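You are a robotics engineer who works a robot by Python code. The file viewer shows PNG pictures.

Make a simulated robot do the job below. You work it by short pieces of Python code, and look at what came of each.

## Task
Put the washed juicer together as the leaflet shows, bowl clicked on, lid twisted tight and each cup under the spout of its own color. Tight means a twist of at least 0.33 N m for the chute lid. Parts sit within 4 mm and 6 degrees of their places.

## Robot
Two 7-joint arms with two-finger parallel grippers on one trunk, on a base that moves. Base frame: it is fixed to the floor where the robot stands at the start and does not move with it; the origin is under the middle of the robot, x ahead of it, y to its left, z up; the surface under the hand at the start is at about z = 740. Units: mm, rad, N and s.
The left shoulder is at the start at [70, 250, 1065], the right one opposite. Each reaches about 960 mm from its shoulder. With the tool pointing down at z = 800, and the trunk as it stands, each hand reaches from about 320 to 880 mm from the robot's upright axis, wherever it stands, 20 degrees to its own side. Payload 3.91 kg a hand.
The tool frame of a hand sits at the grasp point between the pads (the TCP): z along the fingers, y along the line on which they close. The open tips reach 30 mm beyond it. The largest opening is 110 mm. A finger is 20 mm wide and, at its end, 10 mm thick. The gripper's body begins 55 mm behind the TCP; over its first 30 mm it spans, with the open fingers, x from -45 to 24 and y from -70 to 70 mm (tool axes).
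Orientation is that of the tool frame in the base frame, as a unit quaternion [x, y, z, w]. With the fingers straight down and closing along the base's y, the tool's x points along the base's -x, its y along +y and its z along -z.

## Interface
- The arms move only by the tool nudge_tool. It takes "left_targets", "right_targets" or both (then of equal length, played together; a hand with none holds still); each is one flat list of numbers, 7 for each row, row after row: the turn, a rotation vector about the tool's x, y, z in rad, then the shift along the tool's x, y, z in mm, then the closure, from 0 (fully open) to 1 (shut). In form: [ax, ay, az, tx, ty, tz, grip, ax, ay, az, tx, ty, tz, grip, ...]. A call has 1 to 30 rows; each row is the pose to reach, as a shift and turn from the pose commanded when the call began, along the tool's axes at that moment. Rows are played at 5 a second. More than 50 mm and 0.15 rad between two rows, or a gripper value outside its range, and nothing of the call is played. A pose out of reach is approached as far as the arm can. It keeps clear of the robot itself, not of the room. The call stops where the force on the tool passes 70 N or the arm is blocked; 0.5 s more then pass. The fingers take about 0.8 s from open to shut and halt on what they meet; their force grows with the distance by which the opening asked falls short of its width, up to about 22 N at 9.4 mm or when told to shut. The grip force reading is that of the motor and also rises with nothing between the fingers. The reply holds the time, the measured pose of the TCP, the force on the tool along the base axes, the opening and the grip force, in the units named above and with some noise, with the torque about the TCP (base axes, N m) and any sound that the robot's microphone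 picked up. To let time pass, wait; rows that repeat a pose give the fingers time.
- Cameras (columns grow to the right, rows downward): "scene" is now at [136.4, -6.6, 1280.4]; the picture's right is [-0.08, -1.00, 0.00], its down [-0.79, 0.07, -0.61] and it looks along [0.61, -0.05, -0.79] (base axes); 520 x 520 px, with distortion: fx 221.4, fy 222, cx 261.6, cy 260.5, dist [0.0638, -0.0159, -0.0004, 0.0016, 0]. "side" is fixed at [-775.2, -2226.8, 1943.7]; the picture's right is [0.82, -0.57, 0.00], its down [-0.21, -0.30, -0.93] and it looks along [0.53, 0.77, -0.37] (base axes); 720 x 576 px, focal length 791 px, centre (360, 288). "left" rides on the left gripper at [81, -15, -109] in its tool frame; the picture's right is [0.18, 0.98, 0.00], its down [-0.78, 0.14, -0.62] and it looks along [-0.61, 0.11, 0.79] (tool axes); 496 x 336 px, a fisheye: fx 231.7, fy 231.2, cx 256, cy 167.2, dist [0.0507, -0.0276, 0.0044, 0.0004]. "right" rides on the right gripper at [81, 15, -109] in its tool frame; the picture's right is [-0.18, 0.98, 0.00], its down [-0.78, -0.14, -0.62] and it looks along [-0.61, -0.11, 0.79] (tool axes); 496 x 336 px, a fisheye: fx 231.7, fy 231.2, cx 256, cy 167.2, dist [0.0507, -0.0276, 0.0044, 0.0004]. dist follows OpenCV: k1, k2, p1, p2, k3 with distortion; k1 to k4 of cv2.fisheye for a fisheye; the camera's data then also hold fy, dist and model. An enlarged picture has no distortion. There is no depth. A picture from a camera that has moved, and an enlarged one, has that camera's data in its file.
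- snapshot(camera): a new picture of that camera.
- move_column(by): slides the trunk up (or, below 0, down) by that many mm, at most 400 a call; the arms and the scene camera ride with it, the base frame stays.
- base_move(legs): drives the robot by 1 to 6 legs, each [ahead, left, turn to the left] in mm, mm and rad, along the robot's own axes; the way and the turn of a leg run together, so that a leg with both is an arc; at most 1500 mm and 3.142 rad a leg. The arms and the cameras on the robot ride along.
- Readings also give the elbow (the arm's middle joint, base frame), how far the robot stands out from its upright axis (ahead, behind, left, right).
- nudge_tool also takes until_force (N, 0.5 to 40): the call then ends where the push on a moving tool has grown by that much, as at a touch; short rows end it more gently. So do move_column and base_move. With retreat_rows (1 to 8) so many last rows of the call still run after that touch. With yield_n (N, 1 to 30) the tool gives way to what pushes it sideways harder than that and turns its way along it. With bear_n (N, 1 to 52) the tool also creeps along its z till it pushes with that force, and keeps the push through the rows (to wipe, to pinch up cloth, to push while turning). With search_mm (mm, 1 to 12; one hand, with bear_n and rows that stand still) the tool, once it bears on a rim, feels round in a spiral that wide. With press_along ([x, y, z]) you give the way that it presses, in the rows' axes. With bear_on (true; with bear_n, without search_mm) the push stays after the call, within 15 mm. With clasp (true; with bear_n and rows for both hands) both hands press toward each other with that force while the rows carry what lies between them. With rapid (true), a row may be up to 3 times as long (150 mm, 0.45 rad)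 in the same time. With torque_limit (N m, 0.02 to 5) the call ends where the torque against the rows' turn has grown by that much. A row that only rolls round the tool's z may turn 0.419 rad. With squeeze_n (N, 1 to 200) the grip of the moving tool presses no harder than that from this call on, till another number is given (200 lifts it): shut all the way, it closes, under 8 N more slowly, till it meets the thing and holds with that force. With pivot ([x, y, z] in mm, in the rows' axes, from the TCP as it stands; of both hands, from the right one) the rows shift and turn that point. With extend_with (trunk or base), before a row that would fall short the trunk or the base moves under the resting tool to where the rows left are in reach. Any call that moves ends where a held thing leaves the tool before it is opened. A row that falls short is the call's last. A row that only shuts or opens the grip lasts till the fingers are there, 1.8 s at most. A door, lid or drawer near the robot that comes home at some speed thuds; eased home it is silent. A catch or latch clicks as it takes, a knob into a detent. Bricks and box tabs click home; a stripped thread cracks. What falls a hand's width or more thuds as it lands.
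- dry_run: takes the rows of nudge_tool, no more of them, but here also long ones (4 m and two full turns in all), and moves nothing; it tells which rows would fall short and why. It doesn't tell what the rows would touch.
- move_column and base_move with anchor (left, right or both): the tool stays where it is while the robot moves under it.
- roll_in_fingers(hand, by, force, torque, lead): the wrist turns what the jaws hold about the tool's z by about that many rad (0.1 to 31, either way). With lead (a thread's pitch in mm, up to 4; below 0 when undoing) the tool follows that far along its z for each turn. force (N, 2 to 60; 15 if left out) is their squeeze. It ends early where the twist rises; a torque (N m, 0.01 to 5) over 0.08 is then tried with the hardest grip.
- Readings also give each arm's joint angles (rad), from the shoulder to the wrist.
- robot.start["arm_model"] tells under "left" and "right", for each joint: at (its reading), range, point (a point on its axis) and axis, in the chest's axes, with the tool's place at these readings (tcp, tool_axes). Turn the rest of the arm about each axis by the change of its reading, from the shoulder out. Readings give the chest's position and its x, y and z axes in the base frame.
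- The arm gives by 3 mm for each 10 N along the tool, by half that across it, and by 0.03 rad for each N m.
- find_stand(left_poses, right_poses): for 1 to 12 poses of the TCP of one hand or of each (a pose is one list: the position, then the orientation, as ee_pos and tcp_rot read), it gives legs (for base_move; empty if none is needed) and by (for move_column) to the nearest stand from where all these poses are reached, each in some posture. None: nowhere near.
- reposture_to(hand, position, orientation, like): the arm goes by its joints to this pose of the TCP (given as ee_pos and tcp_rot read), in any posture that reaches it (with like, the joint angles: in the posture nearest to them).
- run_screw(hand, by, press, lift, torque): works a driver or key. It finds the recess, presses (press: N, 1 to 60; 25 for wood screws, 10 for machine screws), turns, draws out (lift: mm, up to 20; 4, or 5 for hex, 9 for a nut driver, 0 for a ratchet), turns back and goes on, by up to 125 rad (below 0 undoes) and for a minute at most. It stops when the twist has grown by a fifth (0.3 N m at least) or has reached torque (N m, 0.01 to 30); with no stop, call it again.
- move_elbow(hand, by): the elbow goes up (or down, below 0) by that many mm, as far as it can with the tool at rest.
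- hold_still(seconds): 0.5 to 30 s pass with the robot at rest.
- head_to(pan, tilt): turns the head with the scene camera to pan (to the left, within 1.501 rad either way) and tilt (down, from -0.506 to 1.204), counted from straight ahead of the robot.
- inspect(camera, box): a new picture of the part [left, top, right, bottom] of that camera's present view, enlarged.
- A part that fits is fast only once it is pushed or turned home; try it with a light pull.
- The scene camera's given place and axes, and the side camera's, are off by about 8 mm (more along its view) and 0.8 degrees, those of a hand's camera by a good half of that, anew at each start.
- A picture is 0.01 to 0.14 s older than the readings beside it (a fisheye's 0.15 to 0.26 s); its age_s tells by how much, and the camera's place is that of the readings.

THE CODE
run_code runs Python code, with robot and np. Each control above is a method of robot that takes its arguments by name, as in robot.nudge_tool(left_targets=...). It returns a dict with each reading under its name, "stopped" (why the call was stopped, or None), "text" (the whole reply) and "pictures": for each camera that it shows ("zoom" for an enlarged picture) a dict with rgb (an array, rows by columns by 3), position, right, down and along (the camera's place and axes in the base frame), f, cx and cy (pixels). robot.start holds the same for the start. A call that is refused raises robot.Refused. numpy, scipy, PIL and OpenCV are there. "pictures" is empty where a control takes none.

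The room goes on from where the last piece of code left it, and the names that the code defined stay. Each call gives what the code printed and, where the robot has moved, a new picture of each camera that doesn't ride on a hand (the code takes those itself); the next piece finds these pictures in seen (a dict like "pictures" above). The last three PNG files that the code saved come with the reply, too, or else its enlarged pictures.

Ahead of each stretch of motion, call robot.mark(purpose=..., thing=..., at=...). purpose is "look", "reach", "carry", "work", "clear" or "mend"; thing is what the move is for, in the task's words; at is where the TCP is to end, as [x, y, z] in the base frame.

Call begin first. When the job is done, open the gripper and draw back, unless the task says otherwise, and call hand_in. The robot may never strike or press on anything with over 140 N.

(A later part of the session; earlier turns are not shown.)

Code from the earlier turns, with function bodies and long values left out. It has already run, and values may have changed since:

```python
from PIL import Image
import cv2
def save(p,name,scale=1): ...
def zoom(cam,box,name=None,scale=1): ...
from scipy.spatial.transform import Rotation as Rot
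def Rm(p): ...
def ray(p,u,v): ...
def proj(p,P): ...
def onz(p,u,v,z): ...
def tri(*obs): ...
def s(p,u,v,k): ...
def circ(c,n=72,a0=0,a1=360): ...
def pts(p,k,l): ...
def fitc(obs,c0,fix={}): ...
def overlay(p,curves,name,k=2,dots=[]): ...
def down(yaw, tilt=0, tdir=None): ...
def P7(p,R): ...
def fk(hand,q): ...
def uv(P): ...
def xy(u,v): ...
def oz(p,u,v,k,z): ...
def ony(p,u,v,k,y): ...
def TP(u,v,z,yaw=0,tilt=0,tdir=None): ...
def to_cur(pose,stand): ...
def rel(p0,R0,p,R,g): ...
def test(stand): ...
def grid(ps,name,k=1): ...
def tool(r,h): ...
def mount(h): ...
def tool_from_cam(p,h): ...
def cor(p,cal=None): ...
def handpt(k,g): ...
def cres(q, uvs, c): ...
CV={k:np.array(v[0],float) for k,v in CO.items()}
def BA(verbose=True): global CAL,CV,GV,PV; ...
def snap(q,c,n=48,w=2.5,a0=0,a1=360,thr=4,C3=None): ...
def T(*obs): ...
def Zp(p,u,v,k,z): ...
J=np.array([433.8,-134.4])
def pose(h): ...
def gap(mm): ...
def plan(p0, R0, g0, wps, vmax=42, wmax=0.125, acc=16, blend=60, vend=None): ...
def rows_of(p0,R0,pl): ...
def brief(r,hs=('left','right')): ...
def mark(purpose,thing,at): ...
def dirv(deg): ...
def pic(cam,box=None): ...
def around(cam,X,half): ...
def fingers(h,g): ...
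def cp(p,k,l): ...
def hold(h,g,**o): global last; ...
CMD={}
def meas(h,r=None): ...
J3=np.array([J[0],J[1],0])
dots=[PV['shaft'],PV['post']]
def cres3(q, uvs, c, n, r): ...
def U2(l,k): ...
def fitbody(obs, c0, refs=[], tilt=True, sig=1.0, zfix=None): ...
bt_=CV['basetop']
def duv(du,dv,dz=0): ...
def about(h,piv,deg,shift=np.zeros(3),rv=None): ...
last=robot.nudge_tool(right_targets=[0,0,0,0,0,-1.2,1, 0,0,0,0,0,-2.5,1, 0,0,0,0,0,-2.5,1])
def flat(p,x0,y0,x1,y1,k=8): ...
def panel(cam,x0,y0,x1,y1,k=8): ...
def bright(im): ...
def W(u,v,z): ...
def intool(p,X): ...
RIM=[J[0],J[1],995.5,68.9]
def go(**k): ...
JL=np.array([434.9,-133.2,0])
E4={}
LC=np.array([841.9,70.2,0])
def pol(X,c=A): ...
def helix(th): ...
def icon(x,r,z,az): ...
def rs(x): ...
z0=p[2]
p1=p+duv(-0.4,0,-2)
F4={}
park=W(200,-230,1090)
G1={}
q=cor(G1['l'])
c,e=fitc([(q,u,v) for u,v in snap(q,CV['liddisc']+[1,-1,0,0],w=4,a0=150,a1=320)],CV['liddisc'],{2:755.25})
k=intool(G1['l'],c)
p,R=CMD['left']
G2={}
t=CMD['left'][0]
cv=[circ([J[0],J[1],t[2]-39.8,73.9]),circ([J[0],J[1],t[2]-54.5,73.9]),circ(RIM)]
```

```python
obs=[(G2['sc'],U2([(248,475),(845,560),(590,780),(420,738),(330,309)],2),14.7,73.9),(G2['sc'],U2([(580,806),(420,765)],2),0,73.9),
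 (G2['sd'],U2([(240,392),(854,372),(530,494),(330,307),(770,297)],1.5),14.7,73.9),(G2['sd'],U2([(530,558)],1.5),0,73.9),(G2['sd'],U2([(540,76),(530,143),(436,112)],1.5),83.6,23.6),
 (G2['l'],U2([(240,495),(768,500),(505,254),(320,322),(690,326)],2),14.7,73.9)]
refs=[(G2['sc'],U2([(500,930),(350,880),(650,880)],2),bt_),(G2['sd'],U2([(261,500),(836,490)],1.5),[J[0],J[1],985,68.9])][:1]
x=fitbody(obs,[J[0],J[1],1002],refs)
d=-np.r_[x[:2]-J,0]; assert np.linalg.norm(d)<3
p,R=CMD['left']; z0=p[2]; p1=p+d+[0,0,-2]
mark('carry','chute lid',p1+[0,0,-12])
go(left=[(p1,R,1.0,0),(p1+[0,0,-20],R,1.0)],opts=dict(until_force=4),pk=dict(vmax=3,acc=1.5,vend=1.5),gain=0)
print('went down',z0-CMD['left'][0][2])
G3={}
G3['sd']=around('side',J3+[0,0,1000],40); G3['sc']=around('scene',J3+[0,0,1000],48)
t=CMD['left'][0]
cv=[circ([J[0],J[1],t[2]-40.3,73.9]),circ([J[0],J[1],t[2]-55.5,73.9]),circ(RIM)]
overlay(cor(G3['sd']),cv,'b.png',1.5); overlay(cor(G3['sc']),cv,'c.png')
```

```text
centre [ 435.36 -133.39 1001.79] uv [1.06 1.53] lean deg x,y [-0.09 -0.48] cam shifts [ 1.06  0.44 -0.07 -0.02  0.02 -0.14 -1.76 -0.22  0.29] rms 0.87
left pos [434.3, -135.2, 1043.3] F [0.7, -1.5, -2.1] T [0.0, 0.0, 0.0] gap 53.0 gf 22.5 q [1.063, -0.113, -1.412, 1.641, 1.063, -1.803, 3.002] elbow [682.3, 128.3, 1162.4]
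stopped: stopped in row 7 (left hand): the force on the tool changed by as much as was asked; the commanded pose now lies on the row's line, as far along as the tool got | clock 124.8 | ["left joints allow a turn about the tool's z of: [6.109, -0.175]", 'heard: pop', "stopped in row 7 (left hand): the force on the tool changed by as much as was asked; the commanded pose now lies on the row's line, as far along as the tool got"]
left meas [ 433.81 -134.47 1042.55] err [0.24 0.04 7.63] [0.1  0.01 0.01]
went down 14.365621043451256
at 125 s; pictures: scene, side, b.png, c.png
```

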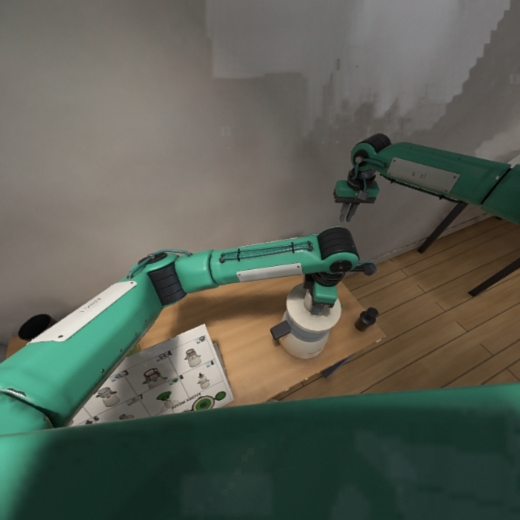

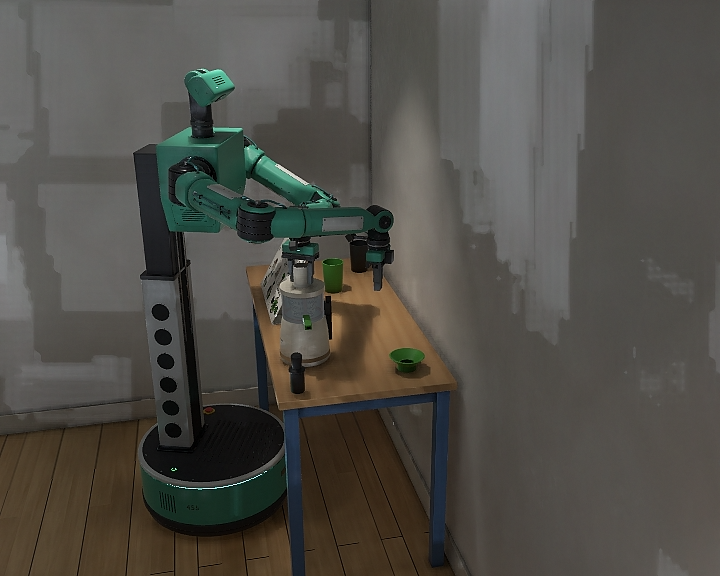

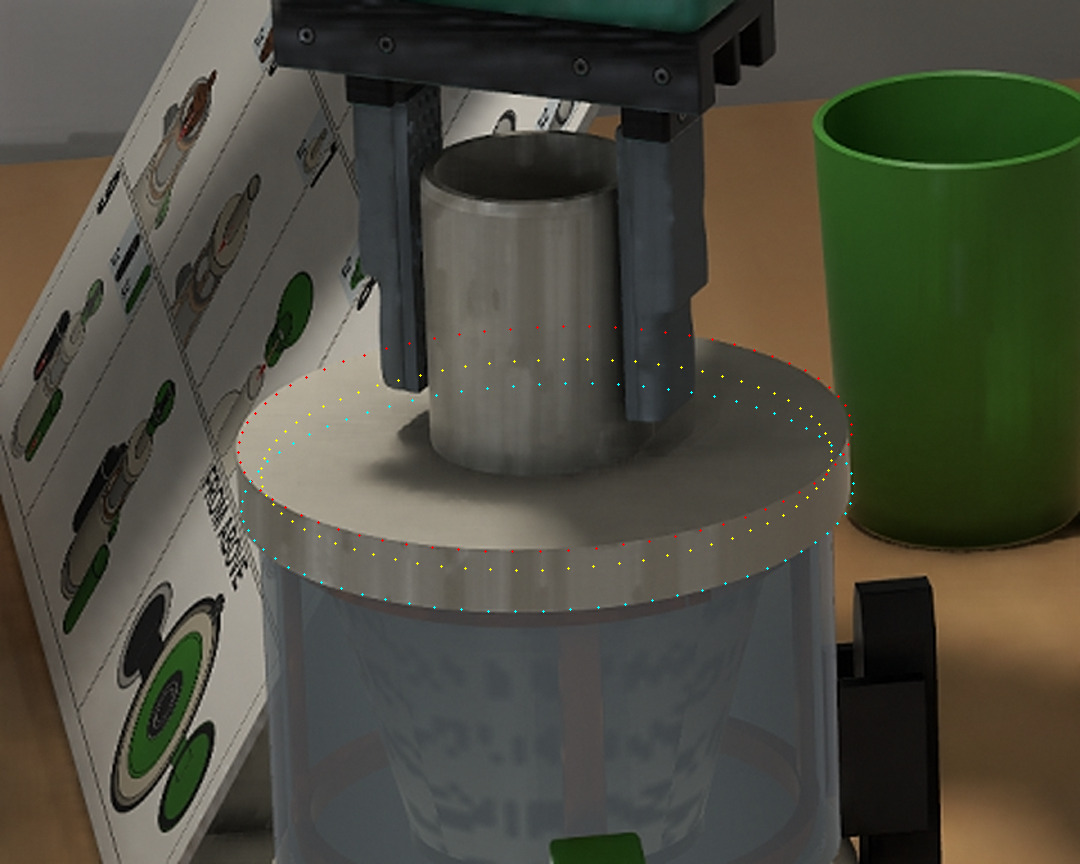

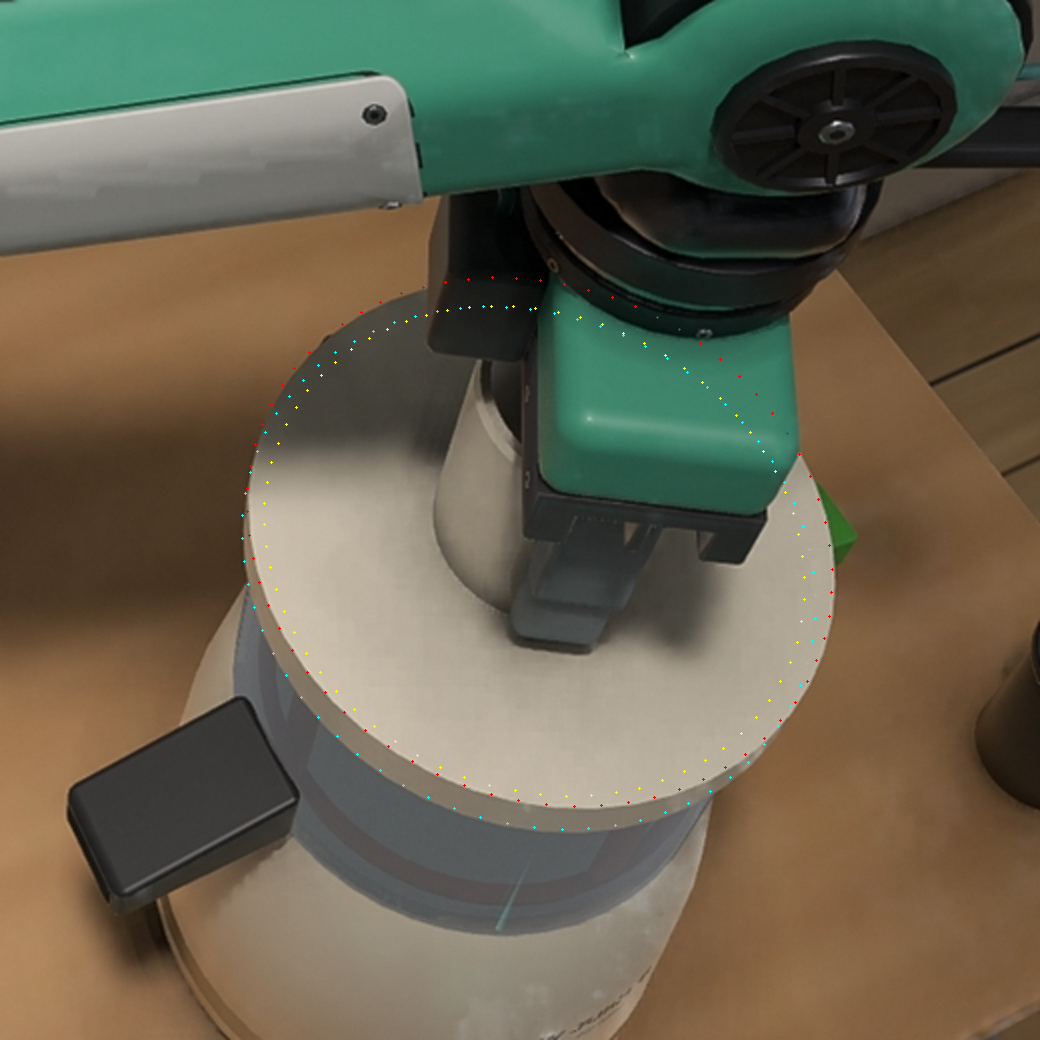

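```python
G3['sd2']=around('side',J3+[0,0,960],40)
a=np.asarray(E4['sd']['rgb']).astype(np.uint8); b=np.asarray(G3['sd2']['rgb']).astype(np.uint8)
print(E4['sd']['cx'],G3['sd2']['cx'],E4['sd']['cy'],G3['sd2']['cy'],E4['sd']['f'],G3['sd2']['f'])
crop=lambda i:i[260:576,150:650]
im=np.vstack([crop(a),crop(b)]); im=np.clip((im/255.)**0.7*330,0,255).astype(np.uint8)
Image.fromarray(cv2.resize(im,None,fx=2,fy=2,interpolation=cv2.INTER_CUBIC)).save('a.png')
d=np.clip(128+4*(b.astype(int)-a.astype(int)),0,255).astype(np.uint8); Image.fromarray(cv2.resize(d,None,fx=1.5,fy=1.5)).save('b.png')
print(last['text'])
```

```text
882.0 882.0 207.0 207.0 7121.5 7121.5
clock: 124.8
left_ee_pos: [434.3, -135.2, 1043.3]
left_tcp_rot: [-0.301, 0.954, 0.001, 0.002]
left_wrist_force: [0.7, -1.5, -2.1]
left_ft_torque: [0.0, 0.0, 0.0]
left_finger_gap: 53.0
left_finger_force: 22.5
left_joint angles: [1.063, -0.113, -1.412, 1.641, 1.063, -1.803, 3.002]
left_elbow: [682.3, 128.3, 1162.4]
right_ee_pos: [527.8, -427.0, 1091.2]
right_tcp_rot: [0.424, 0.906, -0.002, -0.004]
right_wrist_force: [0.0, 0.9, 0.7]
right_ft_torque: [0.01, -0.01, 0.03]
right_finger_gap: 10.2
right_finger_force: 0.0
right_joint angles: [1.48, 0.808, -1.602, 1.422, -1.625, 1.473, -2.381]
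right_elbow: [165.5, -358.1, 1323.8]
left joints allow a turn about the tool's z of: [6.109, -0.175]
trunk travel left (down, up): [-786.0, 154.0]
robot x, y, heading: [249.3, 276.0, -0.734]
stands out: [731.0, 290.0, 313.0, 601.0]
chest position: [252.8, 267.4, 1350.5]
chest axes: [[0.7415, -0.6709, -0.0045], [0.6709, 0.7415, 0.0019], [0.0021, -0.0045, 1.0]]
head pan, tilt: [-0.086, 0.908]
heard: pop
stopped in row 7 (left hand): the force on the tool changed by as much as was asked; the commanded pose now lies on the row's line, as far along as the tool got
at 125 s; pictures: a.png, b.png
```

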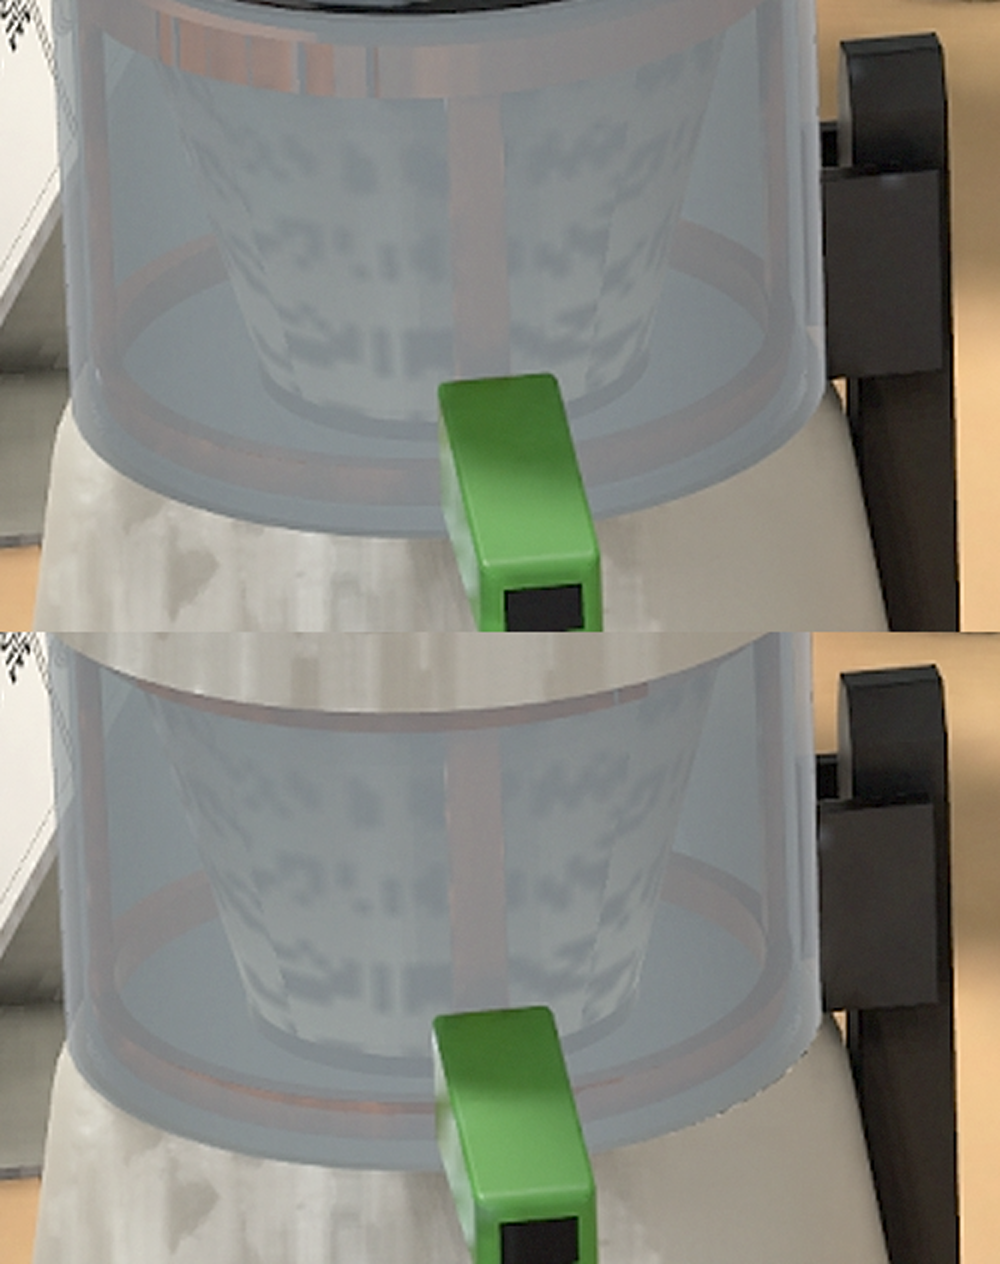

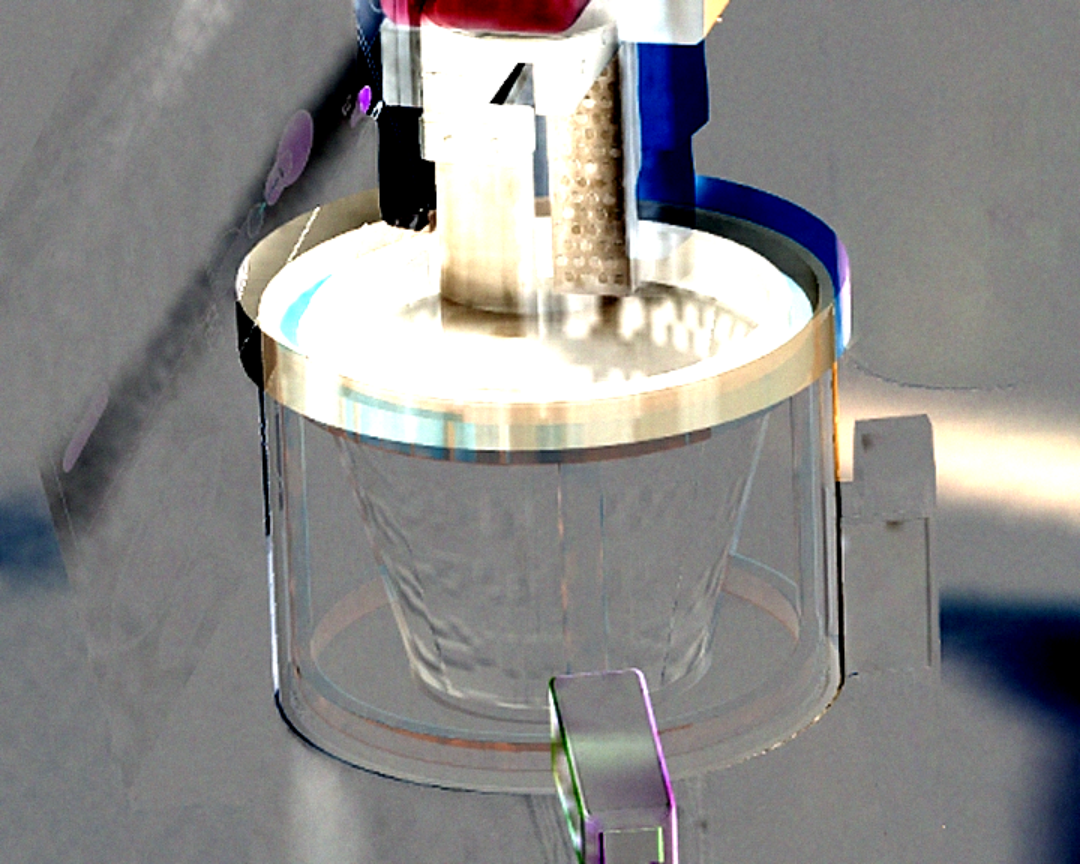

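```python
p,R=CMD['left']; z0=p[2]
mark('mend','bowl',p+[0,0,-1])
go(left=[(p+[0,0,-9],R,1.0)],opts=dict(until_force=22),pk=dict(vmax=1.5,acc=1.5,vend=1.5),gain=0)
print('went down',z0-CMD['left'][0][2])
G4={}; G4['sd2']=around('side',J3+[0,0,960],40); c=np.asarray(G4['sd2']['rgb']).astype(np.uint8)
d=np.clip(128+4*(c.astype(int)-a.astype(int)),0,255).astype(np.uint8); Image.fromarray(cv2.resize(d,None,fx=1.5,fy=1.5)).save('a.png')
d=np.clip(128+4*(c.astype(int)-b.astype(int)),0,255).astype(np.uint8); Image.fromarray(cv2.resize(d,None,fx=1.5,fy=1.5)).save('b.png')
```

```text
left pos [434.3, -135.2, 1043.2] F [2.5, 0.8, 16.4] T [0.1, -0.06, -0.03] gap 53.0 gf 22.0 q [1.061, -0.117, -1.41, 1.634, 1.061, -1.801, 2.997] elbow [682.3, 128.3, 1162.4]
stopped: None | clock 126.4 | ["left joints allow a turn about the tool's z of: [6.109, -0.175]"]
left meas [ 433.82 -134.48 1042.45] err [ 0.01 -0.01  8.9 ] [ 0.    0.   -0.02]
went down 0.10125823862085781
at 126 s; pictures: scene, side, a.png, b.png
```

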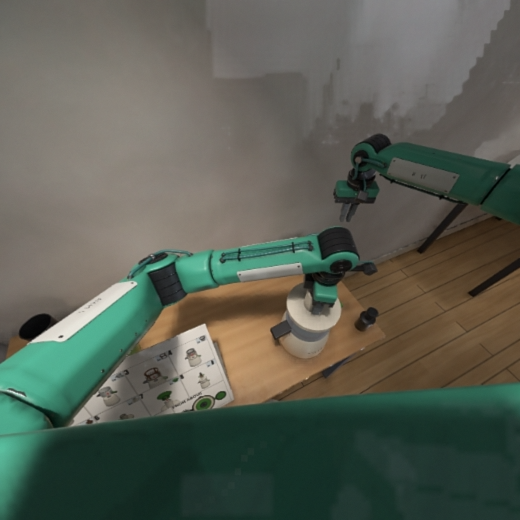

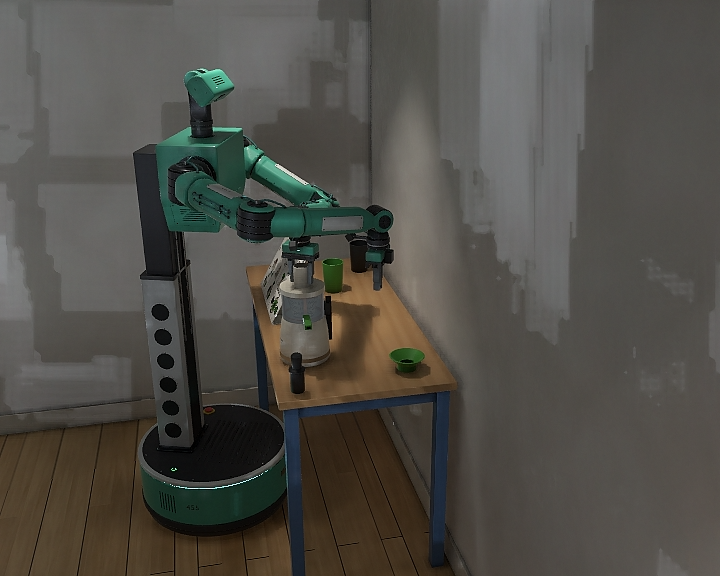

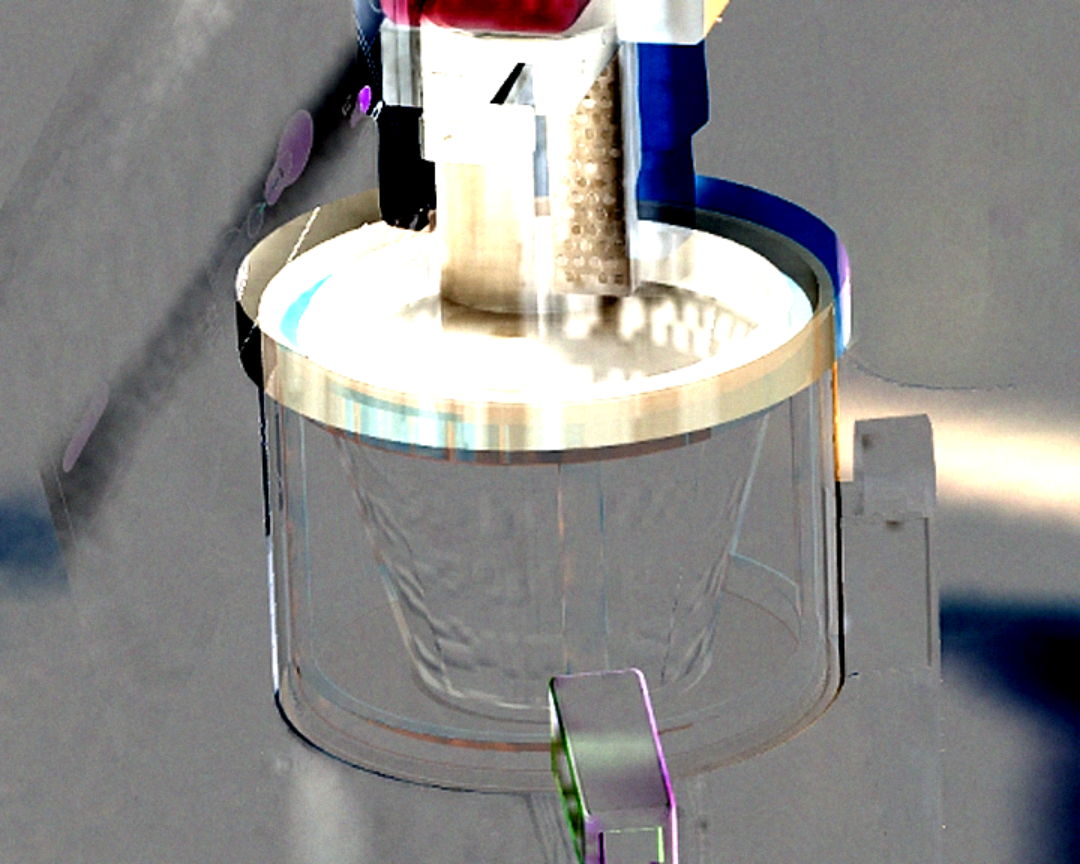

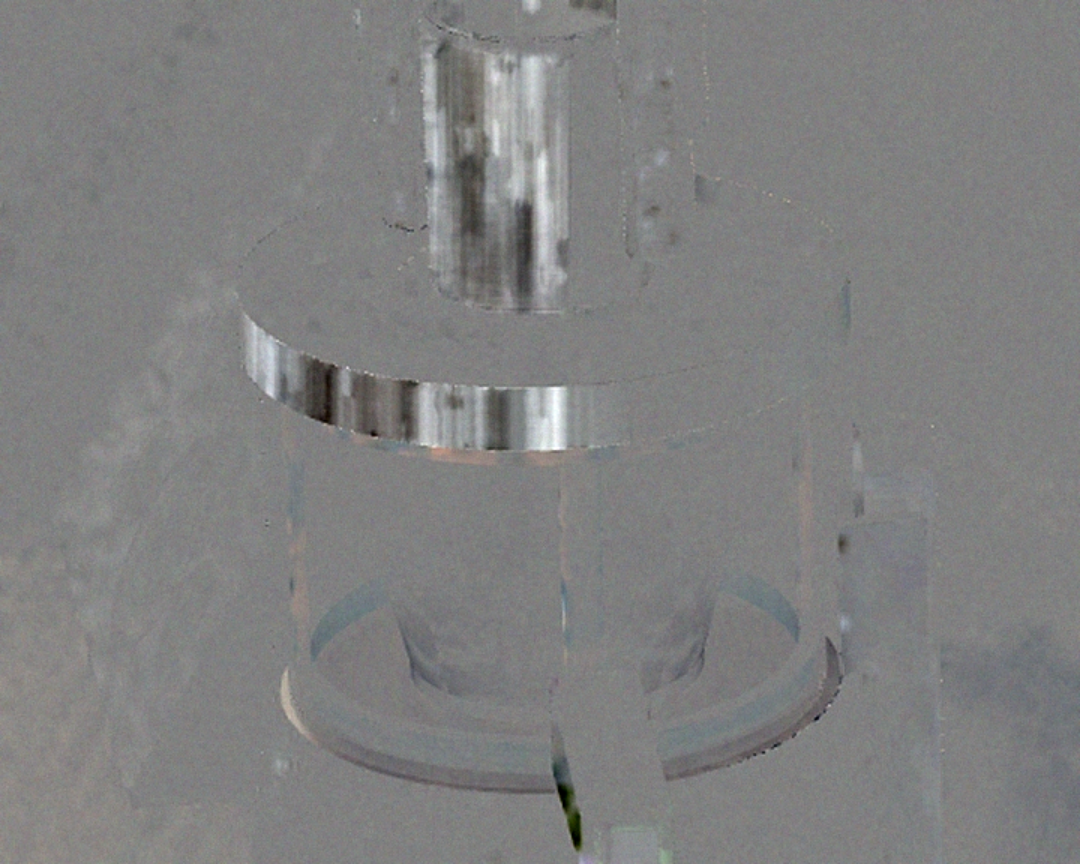

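```python
steps=[0.12,0.22]+[0.28]*12+[0.2]+[0.13]*15; cum=np.cumsum(steps); print(cum[-1])
rows=sum([[0,0,float(a_),0,0,0,1.0] for a_ in cum],[])
t=robot.dry_run(left_targets=rows)['text']; print(t)
Rl0=meas('left')[1]
if 'every row' in t:
    mark('work','chute lid',J3+[0,0,1039])
    last=robot.nudge_tool(left_targets=rows,bear_n=10,torque_limit=0.2); brief(last,['left'])
    t,R=meas('left'); print(t,'turned',(Rl0.inv()*R).as_rotvec())
    G5={}; G5['sd2']=around('side',J3+[0,0,960],40); G5['sc']=around('scene',J3+[0,0,960],48)
    overlay(cor(G5['sd2']),[circ([J[0],J[1],t[2]-40.3,73.9]),circ(bt_)],'a.png',1.5,dots)
```

```text
5.8500000000000005
every row is in reach
left pos [434.1, -134.3, 1040.9] F [2.3, 1.1, -1.0] T [-0.01, 0.03, -0.24] gap 52.9 gf 21.8 q [1.196, -0.099, -1.539, 1.641, 1.192, -1.665, 1.599] elbow [704.5, 121.5, 1208.0]
stopped: stopped in row 8 (left hand): the torque grew by the amount asked; the commanded pose is now the measured one | clock 128.4 | ["left joints allow a turn about the tool's z of: [4.538, -1.571]", 'stopped in row 8 (left hand): the torque grew by the amount asked; the commanded pose is now the measured one']
[ 433.51 -133.91 1039.91] turned [ 0.   -0.    1.47]
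at 128 s; pictures: scene, side, a.png
```

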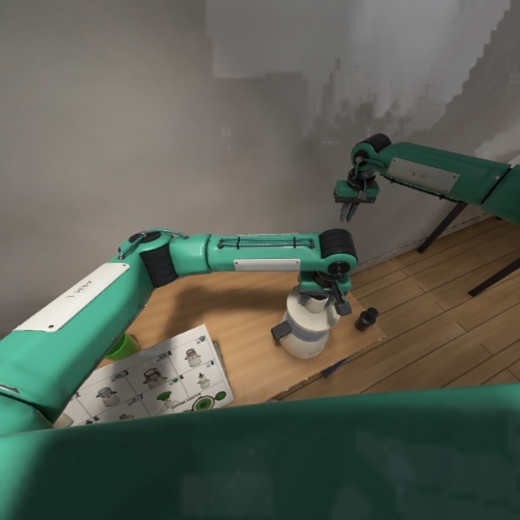

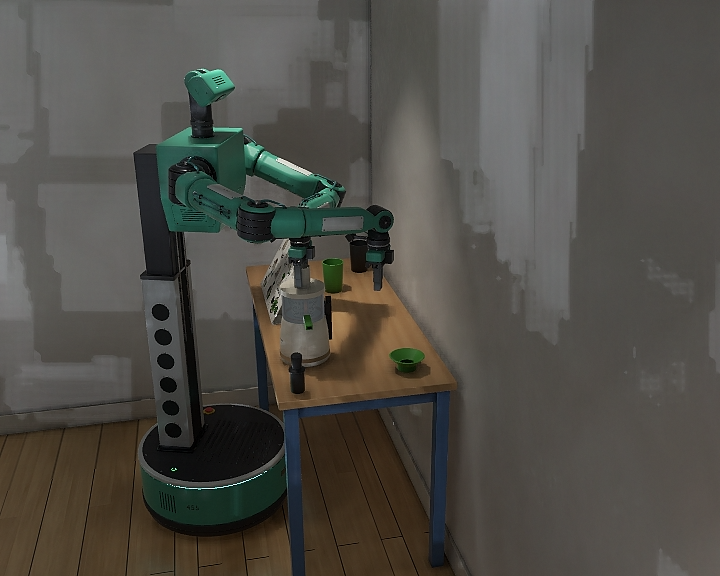

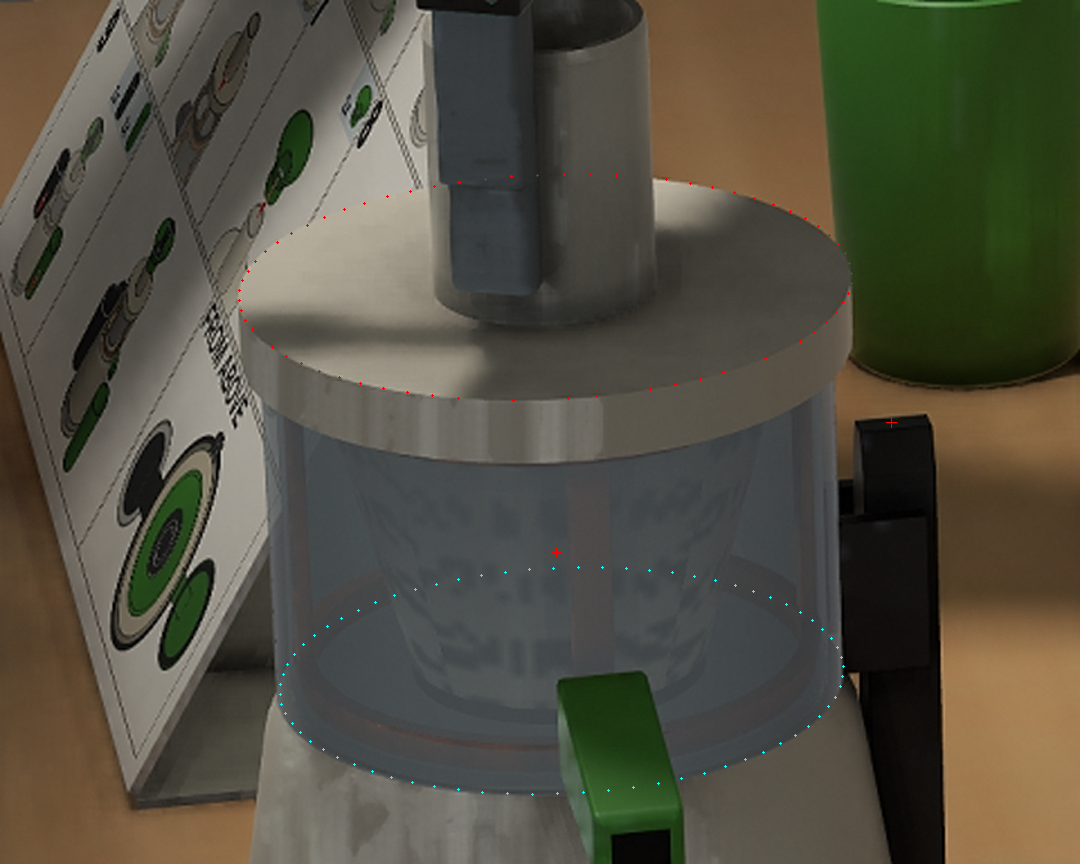

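```python
CMD['left']=meas('left'); z0=CMD['left'][0][2]
mark('work','bowl',CMD['left'][0]+[0,0,4])
last=robot.nudge_tool(left_targets=[0,0,0.003,0,0,-1.5,1, 0,0,0.006,0,0,-3,1, 0,0,0.006,0,0,-4.5,1, 0,0,0.006,0,0,-4.5,1, 0,0,0.006,0,0,-4.5,1]); brief(last,['left'])
print('rose',meas('left')[0][2]-z0)
G6={}; G6['sd2']=around('side',J3+[0,0,960],40)
overlay(cor(G6['sd2']),[circ([J[0],J[1],999.6,73.9]),circ(bt_)],'a.png',1.5,dots)
```

```text
left pos [433.3, -133.4, 1043.7] F [0.7, 0.6, -7.7] T [-0.05, -0.11, -0.03] gap 52.9 gf 21.6 q [1.199, -0.099, -1.536, 1.646, 1.196, -1.67, 1.602] elbow [703.5, 119.5, 1208.5]
stopped: None | clock 129.5 | ["left joints allow a turn about the tool's z of: [4.538, -1.571]"]
rose 2.9775057437768737
at 130 s; pictures: scene, side, a.png
```

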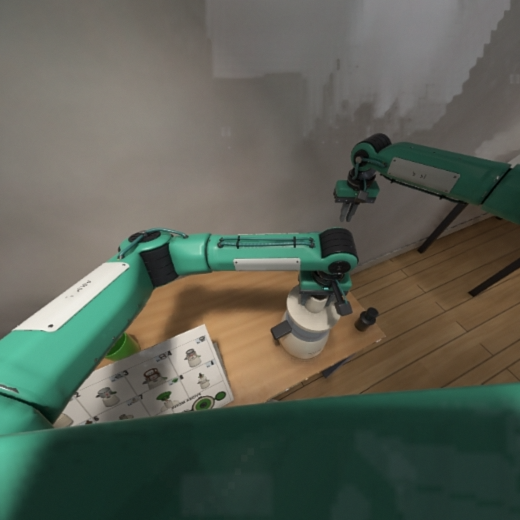

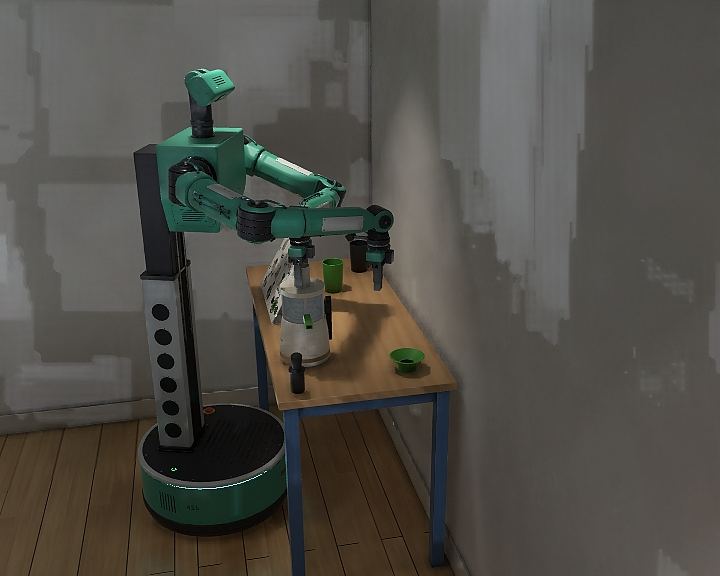

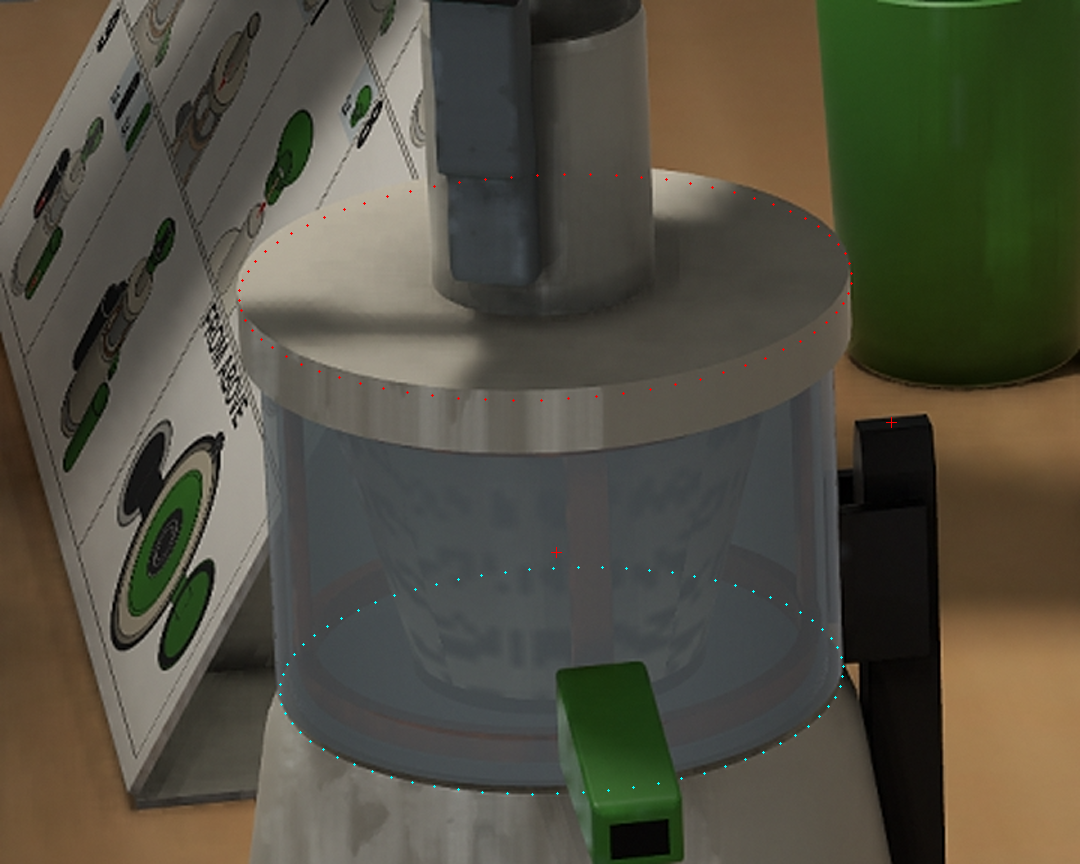

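```python
p,R=CMD['left']; R=R*Rot.from_rotvec([0,0,0.006]); CMD['left']=(p+[0,0,4.5],R)
mark('mend','bowl',p+[0,0,0])
top=p+duv(0.5,0,13)
go(left=[(top,R,1.0)],pk=dict(vmax=5,acc=4),gain=0)
CMD['left']=(top,R)
go(left=[(top+[0,0,-24],R,1.0)],opts=dict(until_force=27),pk=dict(vmax=2.5,acc=2,vend=3),gain=0)
print('now',meas('left')[0][2]-z0)
G7={}; G7['sd2']=around('side',J3+[0,0,960],40)
overlay(cor(G7['sd2']),[circ([J[0],J[1],999.6,73.9]),circ(bt_)],'a.png',1.5,dots)
```

```text
left pos [433.1, -134.8, 1051.3] F [-0.3, 0.6, -7.5] T [0.05, 0.02, 0.0] gap 52.9 gf 21.7 q [1.206, -0.101, -1.524, 1.648, 1.208, -1.681, 1.604] elbow [702.9, 119.9, 1212.0]
stopped: None | clock 130.4 | ["left joints allow a turn about the tool's z of: [4.538, -1.571]"]
left meas [ 433.35 -134.85 1050.5 ] err [-0.62 -0.74 -2.41] [0.14 0.1  0.45]
left pos [434.1, -135.2, 1039.4] F [0.9, 0.0, 0.5] T [-0.15, 0.11, -0.02] gap 52.9 gf 22.1 q [1.19, -0.098, -1.534, 1.641, 1.187, -1.667, 1.597] elbow [702.6, 120.9, 1204.6]
stopped: stopped in row 10 (left hand): the force on the tool changed by as much as was asked; the commanded pose now lies on the row's line, as far along as the tool got | clock 133.2 | ["left joints allow a turn about the tool's z of: [4.538, -1.571]", "stopped in row 10 (left hand): the force on the tool changed by as much as was asked; the commanded pose now lies on the row's line, as far along as the tool got"]
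left meas [ 433.88 -134.99 1039.45] err [-0.09 -0.88 10.54] [-0.22  0.06  0.56]
now -0.4567434781256452
at 133 s; pictures: scene, side, a.png
```

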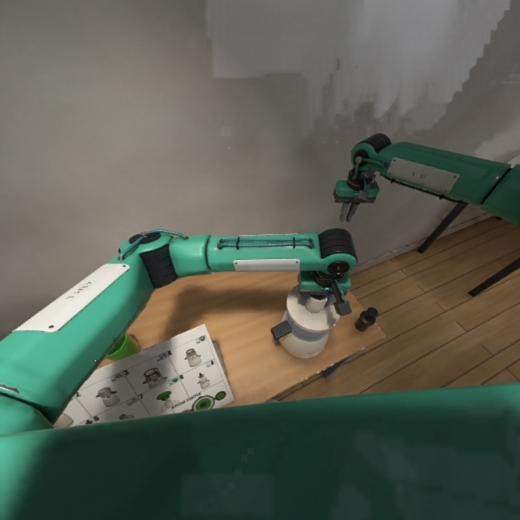

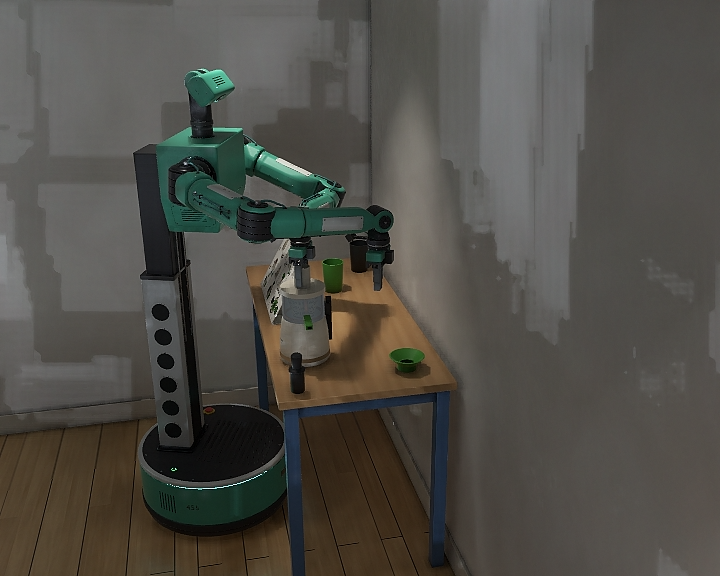

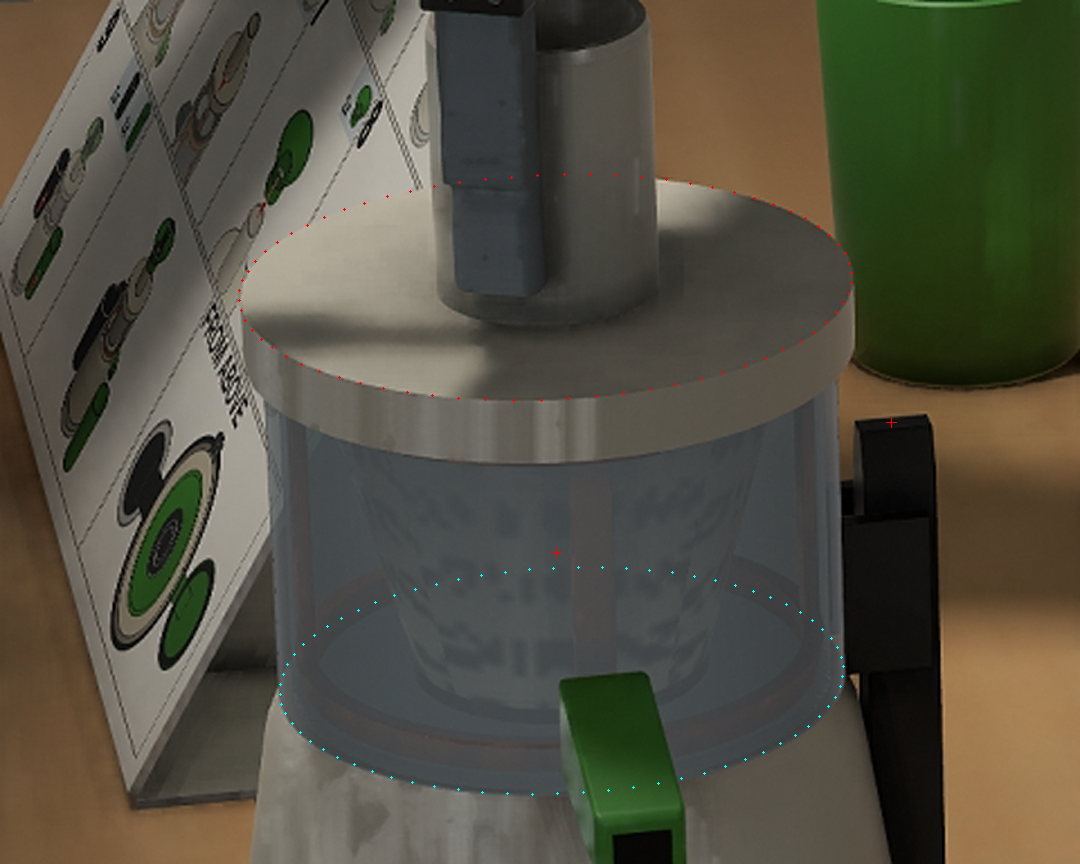

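```python
p,R=meas('left'); CMD['left']=(p,R); z0=p[2]
mark('mend','bowl',p)
last=robot.nudge_tool(left_targets=[0,0,0,0,0,-2,1, 0,0,0,0,0,-4.5,1, 0,0,0,0,0,-4.5,1]); brief(last,['left'])
CMD['left']=(p+[0,0,4.5],R); rose=meas('left')[0][2]-z0; print('rose',rose)
if last['left_wrist_force'][2]>-10.5:
    top=p+duv(-0.2,0.4,24); R2=Rot.from_euler('z',-0.4,degrees=True)*R
    go(left=[(top,R2,1.0)],pk=dict(vmax=7,acc=4),gain=0); print('rose',meas('left')[0][2]-z0)
    CMD['left']=(top,R2)
    G8={}; G8['sd2']=around('side',J3+[0,0,960],40); G8['sc']=around('scene',J3+[0,0,960],48)
    dz=meas('left')[0][2]-z0
    cv=[circ([J[0],J[1],999.6+dz,73.9]),circ([J[0],J[1],895.7+dz,68.9]),circ(bt_)]
    overlay(cor(G8['sd2']),cv,'a.png',1.5,dots); overlay(cor(G8['sc']),cv,'b.png',2,dots)
```

```text
left pos [435.0, -134.1, 1042.4] F [-0.6, 0.2, -6.1] T [0.01, 0.0, -0.02] gap 52.9 gf 21.5 q [1.192, -0.099, -1.531, 1.644, 1.192, -1.674, 1.597] elbow [703.4, 118.5, 1206.2]
stopped: None | clock 134.0 | ["left joints allow a turn about the tool's z of: [4.538, -1.571]"]
rose 2.6268300651811387
left pos [434.5, -134.1, 1064.1] F [0.0, 0.2, -7.3] T [-0.01, -0.02, 0.0] gap 52.9 gf 22.3 q [1.215, -0.103, -1.501, 1.66, 1.216, -1.705, 1.609] elbow [706.1, 118.9, 1214.8]
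stopped: None | clock 135.1 | ["left joints allow a turn about the tool's z of: [4.538, -1.571]"]
left meas [ 434.73 -133.77 1063.38] err [ 0.88  0.77 -0.08] [0.27 0.   0.3 ]
rose 23.923350839254454
at 135 s; pictures: scene, side, a.png, b.png
```

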